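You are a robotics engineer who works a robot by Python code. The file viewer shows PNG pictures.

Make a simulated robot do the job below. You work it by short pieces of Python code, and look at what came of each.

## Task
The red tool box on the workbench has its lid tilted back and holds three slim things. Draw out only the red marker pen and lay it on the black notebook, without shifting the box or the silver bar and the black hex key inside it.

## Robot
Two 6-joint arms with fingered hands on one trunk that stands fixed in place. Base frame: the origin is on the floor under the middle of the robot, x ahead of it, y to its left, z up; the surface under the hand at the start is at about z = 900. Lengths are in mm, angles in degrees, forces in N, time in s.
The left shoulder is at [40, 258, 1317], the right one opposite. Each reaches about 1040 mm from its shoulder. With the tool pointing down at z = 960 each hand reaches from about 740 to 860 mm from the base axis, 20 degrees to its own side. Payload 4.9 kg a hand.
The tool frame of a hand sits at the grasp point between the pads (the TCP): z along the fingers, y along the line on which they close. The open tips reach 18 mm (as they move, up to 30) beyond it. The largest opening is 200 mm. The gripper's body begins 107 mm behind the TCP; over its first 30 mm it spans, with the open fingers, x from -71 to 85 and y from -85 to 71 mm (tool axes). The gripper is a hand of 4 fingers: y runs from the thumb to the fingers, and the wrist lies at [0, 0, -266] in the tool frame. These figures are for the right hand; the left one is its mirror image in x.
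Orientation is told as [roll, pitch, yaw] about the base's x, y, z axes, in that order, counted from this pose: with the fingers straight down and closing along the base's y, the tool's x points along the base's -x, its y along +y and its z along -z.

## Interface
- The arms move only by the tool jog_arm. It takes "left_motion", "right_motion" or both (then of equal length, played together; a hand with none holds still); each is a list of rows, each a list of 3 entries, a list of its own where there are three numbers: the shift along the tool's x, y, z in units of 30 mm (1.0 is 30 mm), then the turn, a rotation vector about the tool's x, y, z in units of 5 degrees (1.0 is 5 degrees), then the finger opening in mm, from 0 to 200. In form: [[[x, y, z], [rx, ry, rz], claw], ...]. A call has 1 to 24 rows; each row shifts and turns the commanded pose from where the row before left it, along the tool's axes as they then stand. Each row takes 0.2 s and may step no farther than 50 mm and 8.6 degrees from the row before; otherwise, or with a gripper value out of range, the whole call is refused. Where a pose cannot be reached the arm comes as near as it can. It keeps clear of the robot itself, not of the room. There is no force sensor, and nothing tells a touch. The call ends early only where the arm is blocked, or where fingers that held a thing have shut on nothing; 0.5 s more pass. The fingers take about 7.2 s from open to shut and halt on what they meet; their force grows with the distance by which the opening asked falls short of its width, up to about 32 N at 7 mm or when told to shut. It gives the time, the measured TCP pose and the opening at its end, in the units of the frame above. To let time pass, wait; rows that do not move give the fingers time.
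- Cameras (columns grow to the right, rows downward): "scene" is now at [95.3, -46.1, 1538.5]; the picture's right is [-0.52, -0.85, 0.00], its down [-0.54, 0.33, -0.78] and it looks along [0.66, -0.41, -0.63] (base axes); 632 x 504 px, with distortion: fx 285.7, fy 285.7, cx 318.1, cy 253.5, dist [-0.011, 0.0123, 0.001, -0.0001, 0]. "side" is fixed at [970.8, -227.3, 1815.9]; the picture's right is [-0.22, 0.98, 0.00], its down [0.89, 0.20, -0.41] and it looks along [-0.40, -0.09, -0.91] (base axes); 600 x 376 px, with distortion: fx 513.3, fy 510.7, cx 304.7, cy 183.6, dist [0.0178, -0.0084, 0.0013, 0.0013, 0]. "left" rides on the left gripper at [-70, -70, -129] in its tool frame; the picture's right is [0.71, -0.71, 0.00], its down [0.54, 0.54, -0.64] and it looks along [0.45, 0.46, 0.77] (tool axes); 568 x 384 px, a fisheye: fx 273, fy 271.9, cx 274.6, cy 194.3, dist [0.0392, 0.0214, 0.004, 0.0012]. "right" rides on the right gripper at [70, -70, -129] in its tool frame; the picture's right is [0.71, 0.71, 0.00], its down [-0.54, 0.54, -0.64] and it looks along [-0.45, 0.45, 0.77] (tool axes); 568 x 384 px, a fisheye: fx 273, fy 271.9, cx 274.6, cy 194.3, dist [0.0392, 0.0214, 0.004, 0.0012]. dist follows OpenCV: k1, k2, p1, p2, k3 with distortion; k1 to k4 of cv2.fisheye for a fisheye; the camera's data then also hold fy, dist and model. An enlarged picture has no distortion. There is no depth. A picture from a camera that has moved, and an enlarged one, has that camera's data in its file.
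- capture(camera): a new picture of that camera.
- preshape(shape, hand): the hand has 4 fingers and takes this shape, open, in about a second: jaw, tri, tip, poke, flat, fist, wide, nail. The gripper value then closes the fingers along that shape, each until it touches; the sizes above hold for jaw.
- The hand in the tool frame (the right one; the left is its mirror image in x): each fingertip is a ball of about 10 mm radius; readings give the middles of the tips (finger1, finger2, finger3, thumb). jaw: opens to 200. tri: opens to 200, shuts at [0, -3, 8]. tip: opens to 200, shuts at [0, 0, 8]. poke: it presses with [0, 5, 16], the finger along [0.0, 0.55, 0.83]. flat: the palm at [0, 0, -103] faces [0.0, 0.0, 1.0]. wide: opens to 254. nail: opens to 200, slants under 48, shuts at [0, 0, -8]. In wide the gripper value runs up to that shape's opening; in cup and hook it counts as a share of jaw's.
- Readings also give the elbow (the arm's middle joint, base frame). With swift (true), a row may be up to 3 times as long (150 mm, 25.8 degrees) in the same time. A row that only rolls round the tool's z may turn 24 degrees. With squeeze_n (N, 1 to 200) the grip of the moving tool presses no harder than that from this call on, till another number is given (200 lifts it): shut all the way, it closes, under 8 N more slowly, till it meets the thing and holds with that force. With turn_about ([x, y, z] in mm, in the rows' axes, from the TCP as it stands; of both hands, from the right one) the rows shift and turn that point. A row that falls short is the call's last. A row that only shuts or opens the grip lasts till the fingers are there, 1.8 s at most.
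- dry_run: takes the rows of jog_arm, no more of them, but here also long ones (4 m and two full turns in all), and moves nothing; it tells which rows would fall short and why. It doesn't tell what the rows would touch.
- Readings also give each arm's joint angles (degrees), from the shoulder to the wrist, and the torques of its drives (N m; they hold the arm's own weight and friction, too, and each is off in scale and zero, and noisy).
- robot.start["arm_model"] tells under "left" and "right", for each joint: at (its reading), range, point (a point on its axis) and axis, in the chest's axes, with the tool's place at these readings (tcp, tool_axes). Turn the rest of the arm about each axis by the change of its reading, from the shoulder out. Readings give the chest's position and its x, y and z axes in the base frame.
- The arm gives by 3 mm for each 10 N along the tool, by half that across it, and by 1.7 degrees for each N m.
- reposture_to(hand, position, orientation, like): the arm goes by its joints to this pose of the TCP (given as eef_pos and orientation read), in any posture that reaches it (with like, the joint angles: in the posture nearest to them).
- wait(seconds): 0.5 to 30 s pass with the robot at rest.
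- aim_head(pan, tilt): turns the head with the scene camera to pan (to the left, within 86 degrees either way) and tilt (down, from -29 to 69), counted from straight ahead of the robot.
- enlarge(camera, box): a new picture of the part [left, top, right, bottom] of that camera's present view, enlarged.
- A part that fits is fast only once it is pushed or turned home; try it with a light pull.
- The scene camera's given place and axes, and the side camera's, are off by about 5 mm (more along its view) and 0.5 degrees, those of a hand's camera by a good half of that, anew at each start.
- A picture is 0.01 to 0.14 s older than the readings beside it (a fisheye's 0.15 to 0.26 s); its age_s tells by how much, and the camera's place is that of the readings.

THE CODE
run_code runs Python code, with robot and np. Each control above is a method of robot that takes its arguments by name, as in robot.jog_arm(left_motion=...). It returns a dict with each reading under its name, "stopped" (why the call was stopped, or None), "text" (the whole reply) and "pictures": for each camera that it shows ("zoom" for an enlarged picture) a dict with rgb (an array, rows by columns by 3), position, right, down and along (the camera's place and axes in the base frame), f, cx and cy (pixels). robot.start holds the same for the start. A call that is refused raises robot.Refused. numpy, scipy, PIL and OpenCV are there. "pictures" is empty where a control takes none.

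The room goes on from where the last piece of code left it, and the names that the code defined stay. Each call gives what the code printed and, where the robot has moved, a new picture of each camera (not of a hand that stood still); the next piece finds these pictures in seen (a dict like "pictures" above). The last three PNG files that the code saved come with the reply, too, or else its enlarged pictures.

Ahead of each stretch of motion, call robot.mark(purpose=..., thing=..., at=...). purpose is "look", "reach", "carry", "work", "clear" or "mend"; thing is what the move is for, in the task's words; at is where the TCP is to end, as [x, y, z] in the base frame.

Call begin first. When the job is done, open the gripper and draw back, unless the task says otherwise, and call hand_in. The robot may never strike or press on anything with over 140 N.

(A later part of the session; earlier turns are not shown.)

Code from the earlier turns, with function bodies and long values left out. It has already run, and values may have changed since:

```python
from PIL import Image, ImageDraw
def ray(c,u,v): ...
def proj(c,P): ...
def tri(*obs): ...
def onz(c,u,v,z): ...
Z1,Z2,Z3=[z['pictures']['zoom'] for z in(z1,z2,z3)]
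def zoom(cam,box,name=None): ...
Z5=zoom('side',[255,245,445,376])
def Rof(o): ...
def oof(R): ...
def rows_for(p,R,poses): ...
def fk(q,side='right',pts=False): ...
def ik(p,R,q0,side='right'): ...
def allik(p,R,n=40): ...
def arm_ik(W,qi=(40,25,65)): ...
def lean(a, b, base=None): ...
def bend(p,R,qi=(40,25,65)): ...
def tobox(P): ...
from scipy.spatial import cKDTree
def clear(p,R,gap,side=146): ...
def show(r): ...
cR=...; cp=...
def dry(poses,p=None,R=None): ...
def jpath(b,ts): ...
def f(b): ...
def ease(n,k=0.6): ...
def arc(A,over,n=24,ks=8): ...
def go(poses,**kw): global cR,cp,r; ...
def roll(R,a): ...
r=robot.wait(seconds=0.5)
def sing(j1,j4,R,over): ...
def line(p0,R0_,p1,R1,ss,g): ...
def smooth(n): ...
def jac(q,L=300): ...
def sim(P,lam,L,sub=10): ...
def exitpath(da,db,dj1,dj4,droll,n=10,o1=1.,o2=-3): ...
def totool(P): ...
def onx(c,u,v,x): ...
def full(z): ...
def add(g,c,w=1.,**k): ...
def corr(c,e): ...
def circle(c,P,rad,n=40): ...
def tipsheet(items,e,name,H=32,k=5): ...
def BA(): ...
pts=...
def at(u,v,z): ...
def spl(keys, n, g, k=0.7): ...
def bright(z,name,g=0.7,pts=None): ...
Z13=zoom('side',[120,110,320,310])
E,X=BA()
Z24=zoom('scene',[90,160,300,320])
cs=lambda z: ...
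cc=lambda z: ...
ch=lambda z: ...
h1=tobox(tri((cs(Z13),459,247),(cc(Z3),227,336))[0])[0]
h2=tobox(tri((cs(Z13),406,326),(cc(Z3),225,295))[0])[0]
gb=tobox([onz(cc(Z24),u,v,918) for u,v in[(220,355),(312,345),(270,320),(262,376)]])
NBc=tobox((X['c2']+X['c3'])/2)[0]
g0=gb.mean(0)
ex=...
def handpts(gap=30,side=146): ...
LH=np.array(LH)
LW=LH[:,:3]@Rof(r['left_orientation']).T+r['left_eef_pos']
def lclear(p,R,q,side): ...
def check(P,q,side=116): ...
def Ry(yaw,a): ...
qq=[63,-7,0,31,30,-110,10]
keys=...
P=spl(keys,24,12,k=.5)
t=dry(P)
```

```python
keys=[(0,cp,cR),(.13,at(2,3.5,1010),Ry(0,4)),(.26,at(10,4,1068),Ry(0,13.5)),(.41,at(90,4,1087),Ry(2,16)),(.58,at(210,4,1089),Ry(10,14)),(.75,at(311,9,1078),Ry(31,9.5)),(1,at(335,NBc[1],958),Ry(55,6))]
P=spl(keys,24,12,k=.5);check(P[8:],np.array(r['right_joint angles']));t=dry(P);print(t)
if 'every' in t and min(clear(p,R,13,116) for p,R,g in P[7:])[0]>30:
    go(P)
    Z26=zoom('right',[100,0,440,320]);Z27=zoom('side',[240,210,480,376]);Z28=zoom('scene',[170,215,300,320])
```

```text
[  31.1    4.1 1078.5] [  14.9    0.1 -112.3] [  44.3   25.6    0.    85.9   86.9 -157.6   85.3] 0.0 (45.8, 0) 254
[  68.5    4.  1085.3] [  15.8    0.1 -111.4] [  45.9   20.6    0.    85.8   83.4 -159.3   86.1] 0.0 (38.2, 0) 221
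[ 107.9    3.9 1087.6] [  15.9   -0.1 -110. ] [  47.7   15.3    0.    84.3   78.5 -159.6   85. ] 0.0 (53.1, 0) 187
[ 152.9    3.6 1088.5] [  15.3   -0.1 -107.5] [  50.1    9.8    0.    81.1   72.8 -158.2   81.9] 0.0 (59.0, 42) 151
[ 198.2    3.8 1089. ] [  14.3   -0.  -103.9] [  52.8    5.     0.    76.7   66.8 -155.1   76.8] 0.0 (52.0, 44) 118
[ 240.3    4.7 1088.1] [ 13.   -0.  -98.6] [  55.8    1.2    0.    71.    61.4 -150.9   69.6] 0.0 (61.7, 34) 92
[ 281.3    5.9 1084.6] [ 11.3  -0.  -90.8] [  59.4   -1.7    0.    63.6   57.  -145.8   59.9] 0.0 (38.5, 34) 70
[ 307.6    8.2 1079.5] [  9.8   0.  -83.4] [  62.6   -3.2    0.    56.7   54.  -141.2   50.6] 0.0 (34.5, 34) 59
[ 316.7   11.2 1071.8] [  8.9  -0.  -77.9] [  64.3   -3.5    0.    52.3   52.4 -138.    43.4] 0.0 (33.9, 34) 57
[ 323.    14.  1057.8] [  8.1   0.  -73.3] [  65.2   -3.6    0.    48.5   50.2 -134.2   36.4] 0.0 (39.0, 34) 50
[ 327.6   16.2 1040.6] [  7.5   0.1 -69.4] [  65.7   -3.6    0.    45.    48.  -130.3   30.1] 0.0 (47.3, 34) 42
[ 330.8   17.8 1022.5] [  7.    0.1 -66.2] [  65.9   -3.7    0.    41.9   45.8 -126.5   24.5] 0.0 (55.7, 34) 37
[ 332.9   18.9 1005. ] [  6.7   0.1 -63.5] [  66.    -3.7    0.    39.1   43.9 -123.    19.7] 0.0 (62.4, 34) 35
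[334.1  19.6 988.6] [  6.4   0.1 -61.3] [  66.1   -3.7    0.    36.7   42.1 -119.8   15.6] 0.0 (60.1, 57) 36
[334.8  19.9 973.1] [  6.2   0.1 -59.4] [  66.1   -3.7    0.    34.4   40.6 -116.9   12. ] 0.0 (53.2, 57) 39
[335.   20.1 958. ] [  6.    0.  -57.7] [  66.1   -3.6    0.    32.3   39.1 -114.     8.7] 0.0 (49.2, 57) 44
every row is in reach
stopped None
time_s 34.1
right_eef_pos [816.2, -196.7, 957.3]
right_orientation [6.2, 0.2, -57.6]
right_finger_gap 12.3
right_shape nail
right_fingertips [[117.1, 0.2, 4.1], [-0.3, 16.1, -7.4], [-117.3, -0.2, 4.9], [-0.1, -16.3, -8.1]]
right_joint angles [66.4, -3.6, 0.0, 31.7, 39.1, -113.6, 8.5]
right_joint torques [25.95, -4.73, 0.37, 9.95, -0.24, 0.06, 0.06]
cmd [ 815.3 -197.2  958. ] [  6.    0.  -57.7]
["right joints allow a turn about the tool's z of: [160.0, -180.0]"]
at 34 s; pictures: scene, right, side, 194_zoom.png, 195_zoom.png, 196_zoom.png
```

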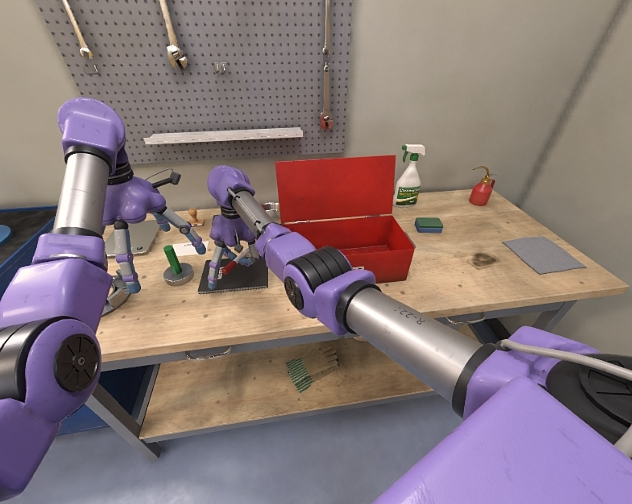

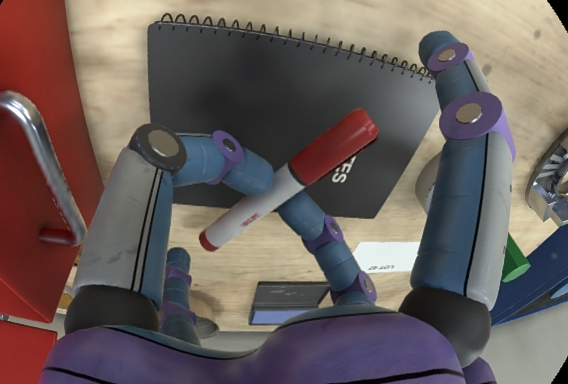

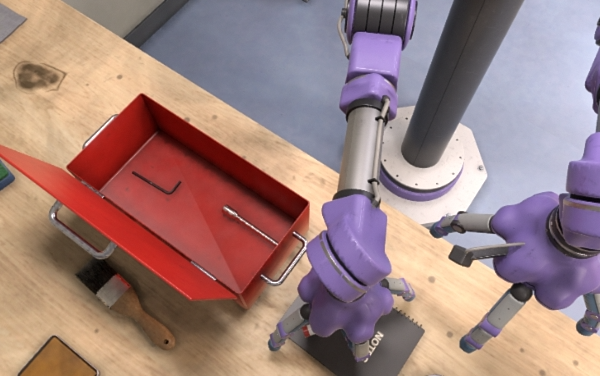

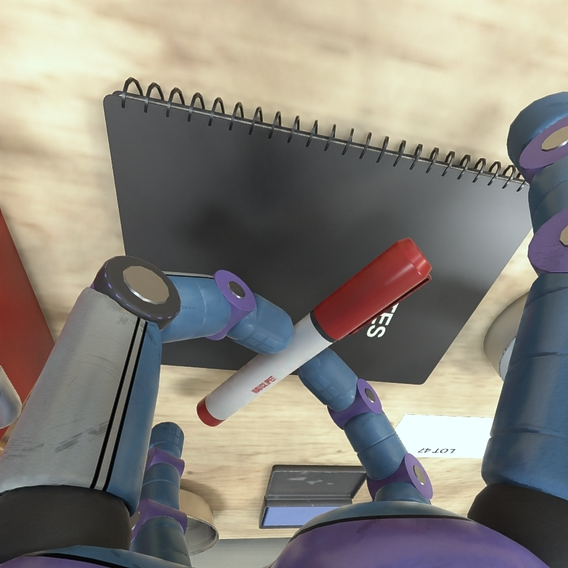

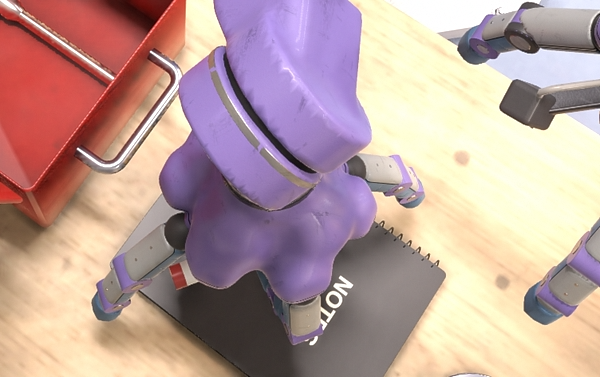

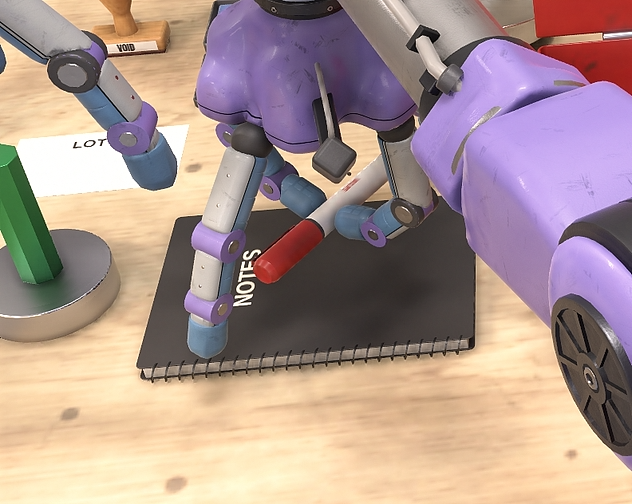

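```python
seen34=dict(seen);r34=r
print('c1',tobox(tri((ch(Z26),104.5,95.5),(cs(Z5),229,43),(cc(Z24),536,388))[0]),tri((ch(Z26),104.5,95.5),(cs(Z5),229,43),(cc(Z24),536,388))[1])
print('c4',tobox(tri((ch(Z26),422.5,384),(cc(Z24),349,313))[0]))
for z in (906,908,910,912,914):
    a=tobox([onz(ch(Z26),u,v,z) for u,v in[(102.5,93.5),(424,385),(124,250),(170,365),(520,244),(450,168)]]);print(z,a[:,:2].ravel(),np.linalg.norm(a[0]-a[1]))
print('thick',[tobox(onz(cc(Z28),u,v,z)) for u,v,z in[(475,335,912),(474,349,900),(137,368,912),(141,381,900)]])
T=np.array(r['right_fingertips'])@Rof(r['right_orientation']).T+r['right_eef_pos'];print(tobox(T))
pm=np.array(r['right_eef_pos']);Rm=Rof(r['right_orientation'])
print('cap end',totool(tri((ch(Z26),420,254),(cc(Z28),264,271))[0]),'ring',totool(tri((ch(Z26),321,327),(cc(Z28),318,224))[0]))
```

```text
c1 [[248.4 -54.6 911. ]] [2.2 1.6 1. ]
c4 [[453.3  95.8 913.6]]
906 [247.9 -53.  462.2 105.6 245.5  14.9 262.9 101.6 463.4 -19.  402.3 -49.8] 266.5513974215258
908 [248.6 -53.4 460.4 103.4 246.2  13.8 263.4  99.5 461.5 -19.8 401.2 -50.2] 263.47536344250494
910 [249.3 -53.7 458.6 101.2 247.   12.6 263.9  97.4 459.7 -20.5 400.1 -50.6] 260.3993294634839
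912 [250.  -54.1 456.8  99.  247.7  11.5 264.5  95.2 457.9 -21.3 399.  -51. ] 257.323295484463
914 [250.7 -54.4 455.   96.8 248.4  10.3 265.   93.1 456.1 -22.  397.9 -51.4] 254.247261505442
thick [array([[247.4, -54.3, 912. ]]), array([[249.3, -54.7, 900. ]]), array([[456.8, -50.8, 912. ]]), array([[457.4, -50.5, 900. ]])]
[[403.3 -75.  953.7]
 [348.1  29.7 966.4]
 [269.  117.1 952. ]
 [321.7  11.  963.6]]
cap end [64.5 -1.  -9.4] ring [ 18.   -5.3 -14.3]
at 34 s; pictures: none, as the robot has not moved
```

```python
P=line(cp,cR,at(335,20.5,916),Ry(55,5),smooth(8),12)
t=dry(P);print(t)
if 'every' in t:
    go(P,squeeze_n=5)
    Z29=zoom('right',[160,85,390,290]);Z30=zoom('scene',[190,235,280,305])
```

```text
every row is in reach
stopped None
time_s 36.0
right_eef_pos [816.0, -197.5, 915.8]
right_orientation [5.2, -0.2, -57.8]
right_finger_gap 11.4
right_shape nail
right_fingertips [[117.1, 0.2, 4.1], [-0.3, 16.1, -7.4], [-117.3, -0.2, 4.9], [0.4, -14.7, -8.6]]
right_joint angles [67.7, -3.7, 0.0, 23.3, 33.8, -104.6, 4.1]
right_joint torques [25.03, -4.77, 0.37, 9.18, -0.34, 0.19, -0.06]
cmd [ 815.7 -197.4  916. ] [  5.    0.  -57.7]
["right joints allow a turn about the tool's z of: [160.0, -170.0]"]
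at 36 s; pictures: scene, right, side, 200_zoom.png, 201_zoom.png
```

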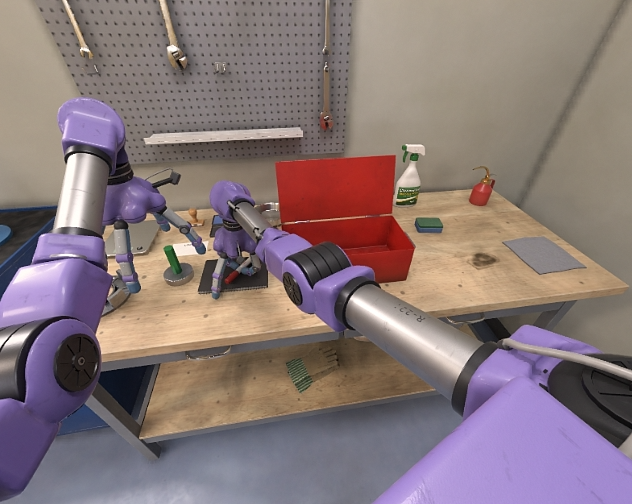

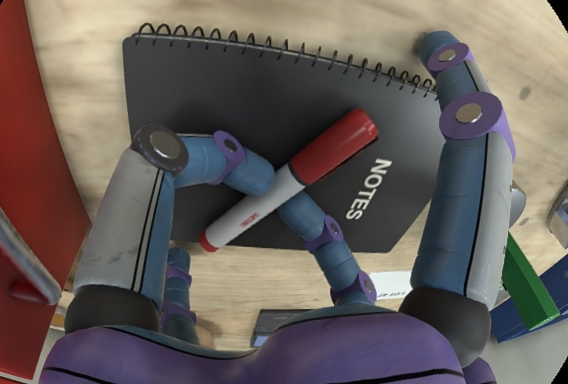

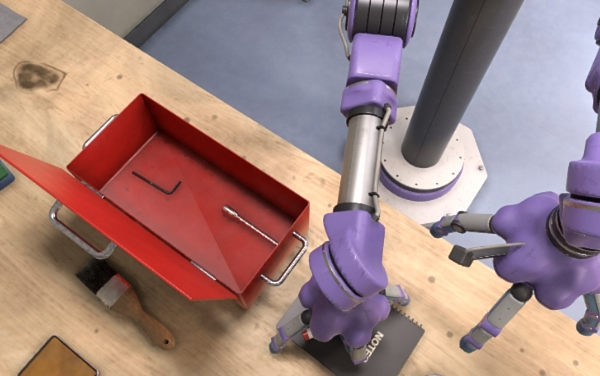

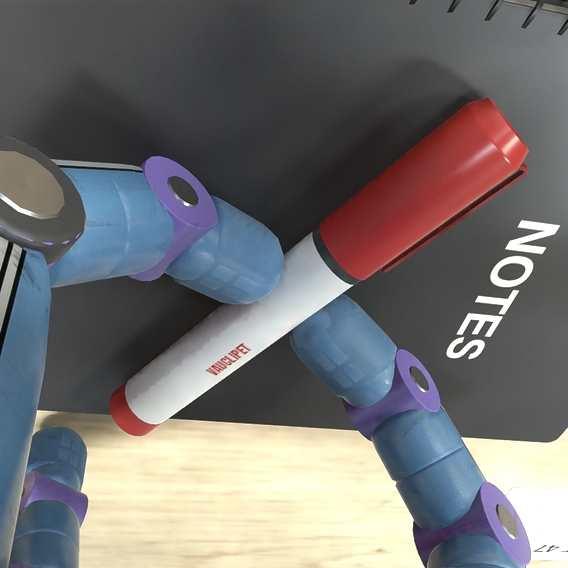

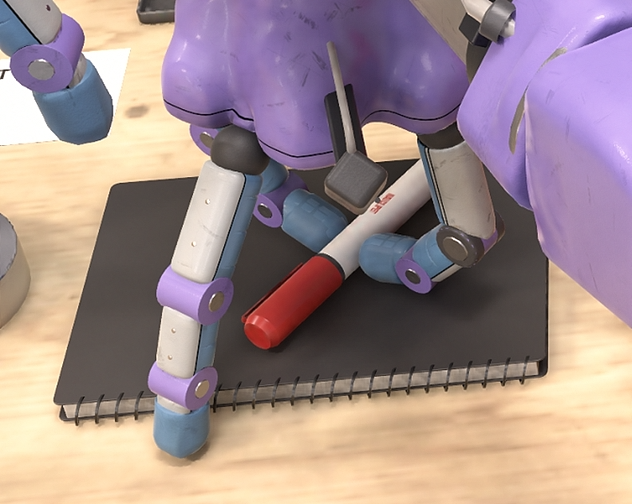

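```python
robot.mark(purpose='clear',thing='red marker pen',at=at(322,12,1040).tolist())
go([(cp,cR,20),(cp,cR,30)],squeeze_n=5)
Z31=zoom('right',[160,85,390,290]);Z32=zoom('scene',[190,235,280,305])
```

```text
stopped None
time_s 37.3
right_eef_pos [815.9, -197.8, 915.8]
right_orientation [5.1, -0.2, -57.8]
right_finger_gap 30.6
right_shape nail
right_fingertips [[142.8, 0.7, -10.9], [0.1, 25.2, -8.2], [-143.7, 0.5, -11.6], [0.5, -24.6, -8.3]]
right_joint angles [67.8, -3.7, 0.0, 23.2, 33.7, -104.5, 4.0]
right_joint torques [25.53, -5.44, 0.38, 8.58, -0.24, 0.18, 0.01]
cmd [ 815.7 -197.4  916. ] [  5.    0.  -57.7]
["right joints allow a turn about the tool's z of: [160.0, -170.0]"]
at 37 s; pictures: scene, right, side, 204_zoom.png, 205_zoom.png
```

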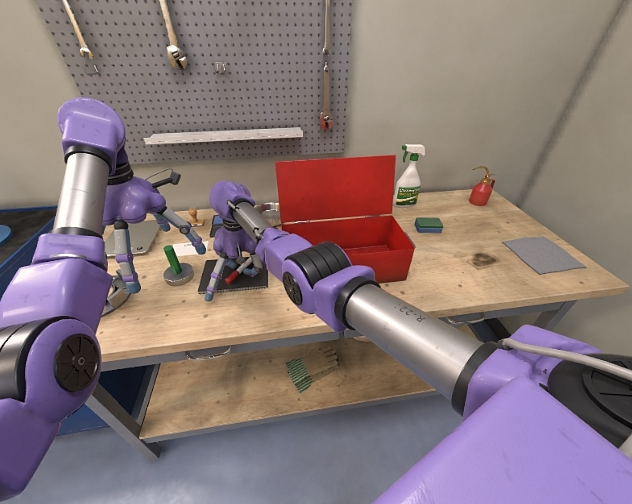

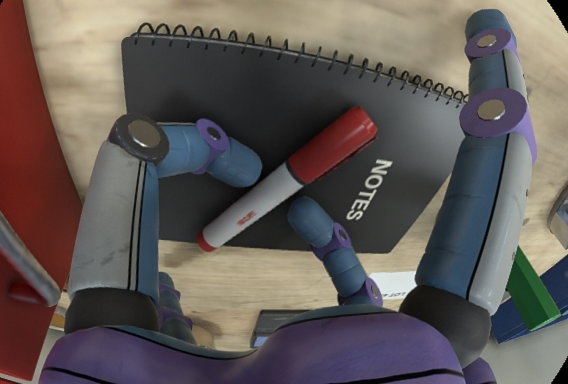

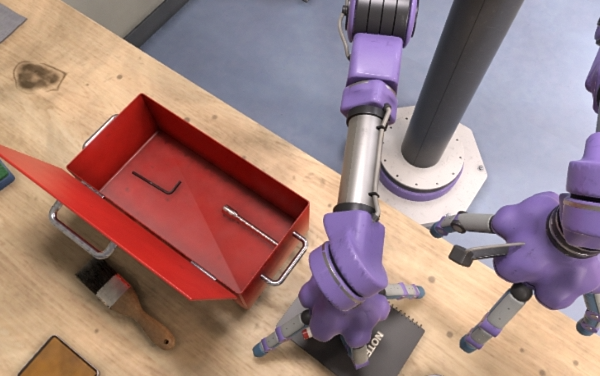

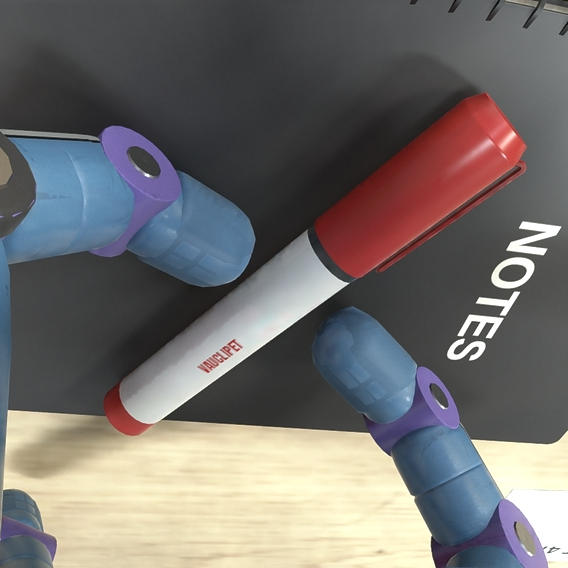

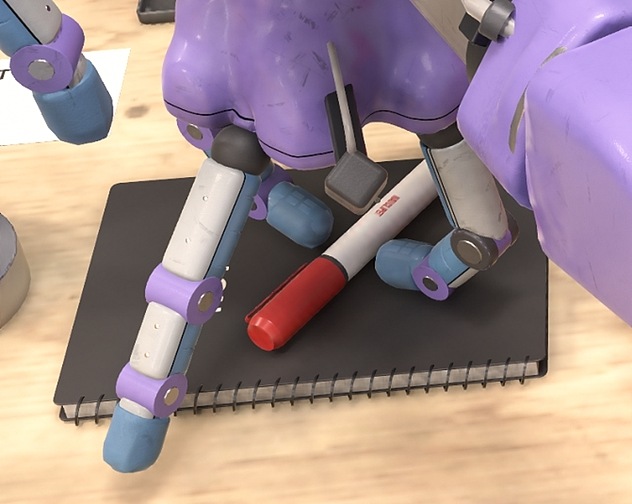

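```python
keys=[(0,cp,cR),(.3,at(334.5,20.5,950),Ry(55,5)),(1,at(318,20,1045),Ry(55,7))]
P=[(p,R,30 if i<3 else 80) for i,(p,R,g) in enumerate(spl(keys,9,30))]
check(P,np.array(r['right_joint angles']),146);t=dry(P);print(t)
ok=min(clear(p,R,g,146) for p,R,g in P)[0]>25 and min(lclear(p,R,ik(p,R,qq)[0],146) for p,R,g in P)>25
if 'every' in t and ok:
    go(P,squeeze_n=200)
    A=zoom('side',[110,140,310,270]);B=zoom('side',[255,245,445,376]);Cc=zoom('scene',[190,235,280,305])
    Image.fromarray(np.hstack([A['rgb'],(A['rgb']//2+Z1['rgb']//2)])).save('a.png');bright(B,'b.png',1);bright(Cc,'c.png',1)
```

```text
[335.   20.5 920.2] [  5.    0.  -57.7] [  68.3   -3.7    0.    22.8   34.1 -104.9    4.1] 0.0 (48.8, 60) 60
[334.9  20.5 928.2] [  5.    0.  -57.7] [  68.    -3.7    0.    24.4   35.  -106.8    5. ] 0.0 (47.6, 60) 56
[334.7  20.5 942.4] [  5.    0.  -57.7] [  67.8   -3.7    0.    26.9   36.5 -110.     6.6] 0.0 (45.3, 57) 49
[333.8  20.5 963.2] [  5.1   0.  -57.7] [  67.7   -3.7    0.    29.9   38.8 -114.2    8.9] 0.0 (31.4, 57) 41
[330.7  20.4 987.4] [  5.4   0.  -57.7] [  67.4   -3.4    0.    34.    41.9 -119.4   11.6] 0.0 (36.8, 54) 39
[ 326.3   20.3 1010.5] [  6.    0.  -57.7] [  67.1   -3.1    0.    37.9   45.1 -124.2   14.2] 0.0 (41.2, 49) 42
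[ 322.2   20.1 1028.3] [  6.5   0.  -57.7] [  67.1   -2.7    0.    40.6   47.8 -127.8   16.3] 0.0 (47.3, 49) 46
[ 319.5   20.  1039.1] [  6.8   0.  -57.7] [  67.1   -2.5    0.    42.2   49.5 -129.9   17.6] 0.0 (47.4, 35) 40
[ 318.   20. 1045.] [  7.    0.  -57.7] [  67.1   -2.3    0.    43.    50.4 -131.1   18.3] 0.0 (45.3, 35) 36
every row is in reach
stopped None
time_s 39.5
right_eef_pos [807.3, -212.9, 1045.9]
right_orientation [7.0, -0.1, -57.8]
right_finger_gap 79.4
right_shape nail
right_fingertips [[144.9, -0.9, -12.2], [0.8, 49.8, 8.5], [-145.0, 0.2, -13.3], [0.2, -49.9, 8.3]]
right_joint angles [67.0, -2.3, 0.0, 43.4, 50.5, -131.4, 18.6]
right_joint torques [26.21, -4.56, 0.44, 9.19, -0.3, 0.18, 0.0]
cmd [ 808.7 -212.9 1045. ] [  7.    0.  -57.7]
["right joints allow a turn about the tool's z of: [150.0, -190.0]"]
at 40 s; pictures: scene, right, side, a.png, b.png, c.png
```

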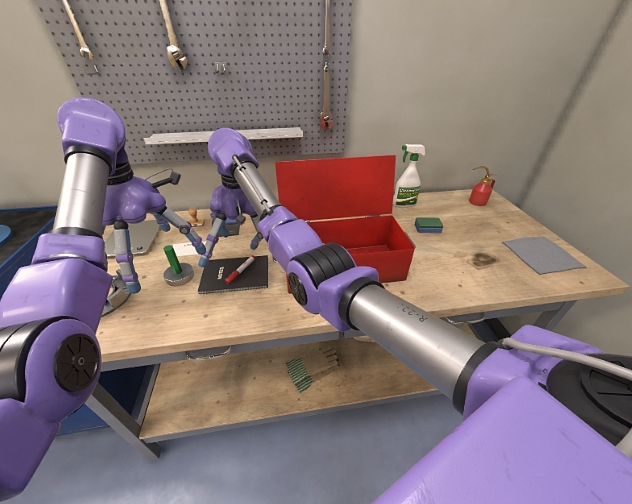

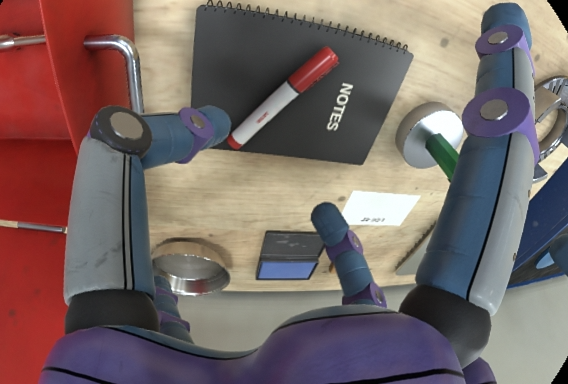

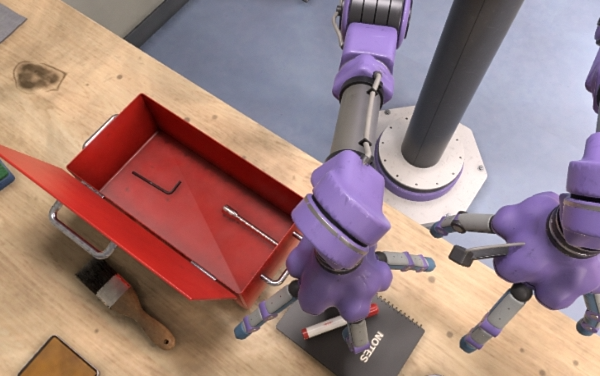

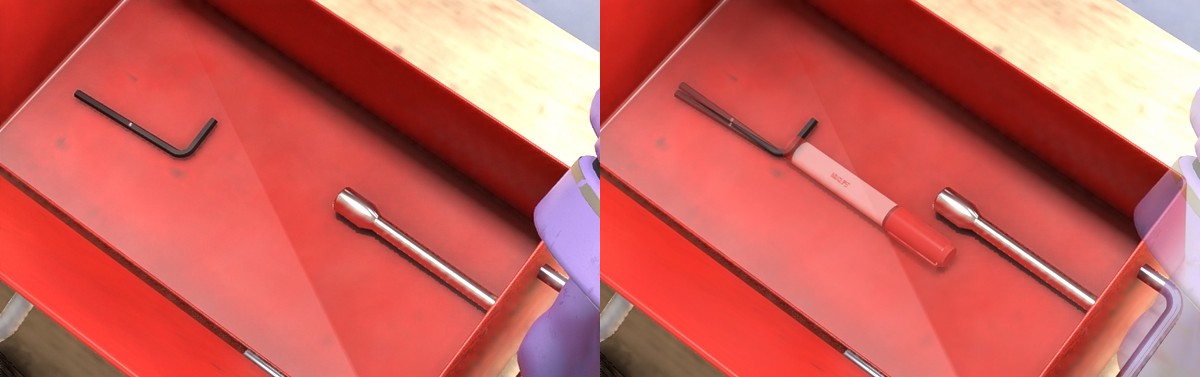

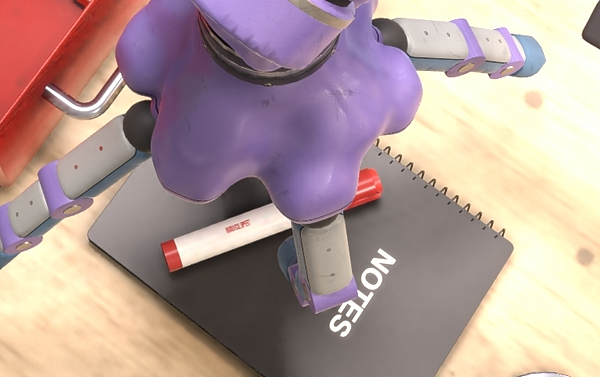

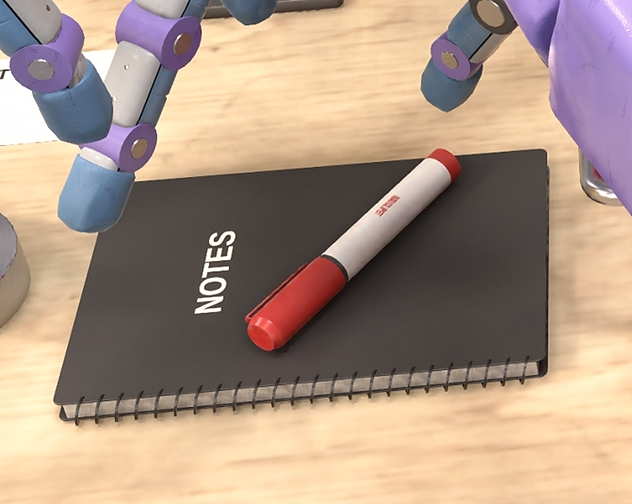

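Request:
hand_in()

```text
Handed in.
```

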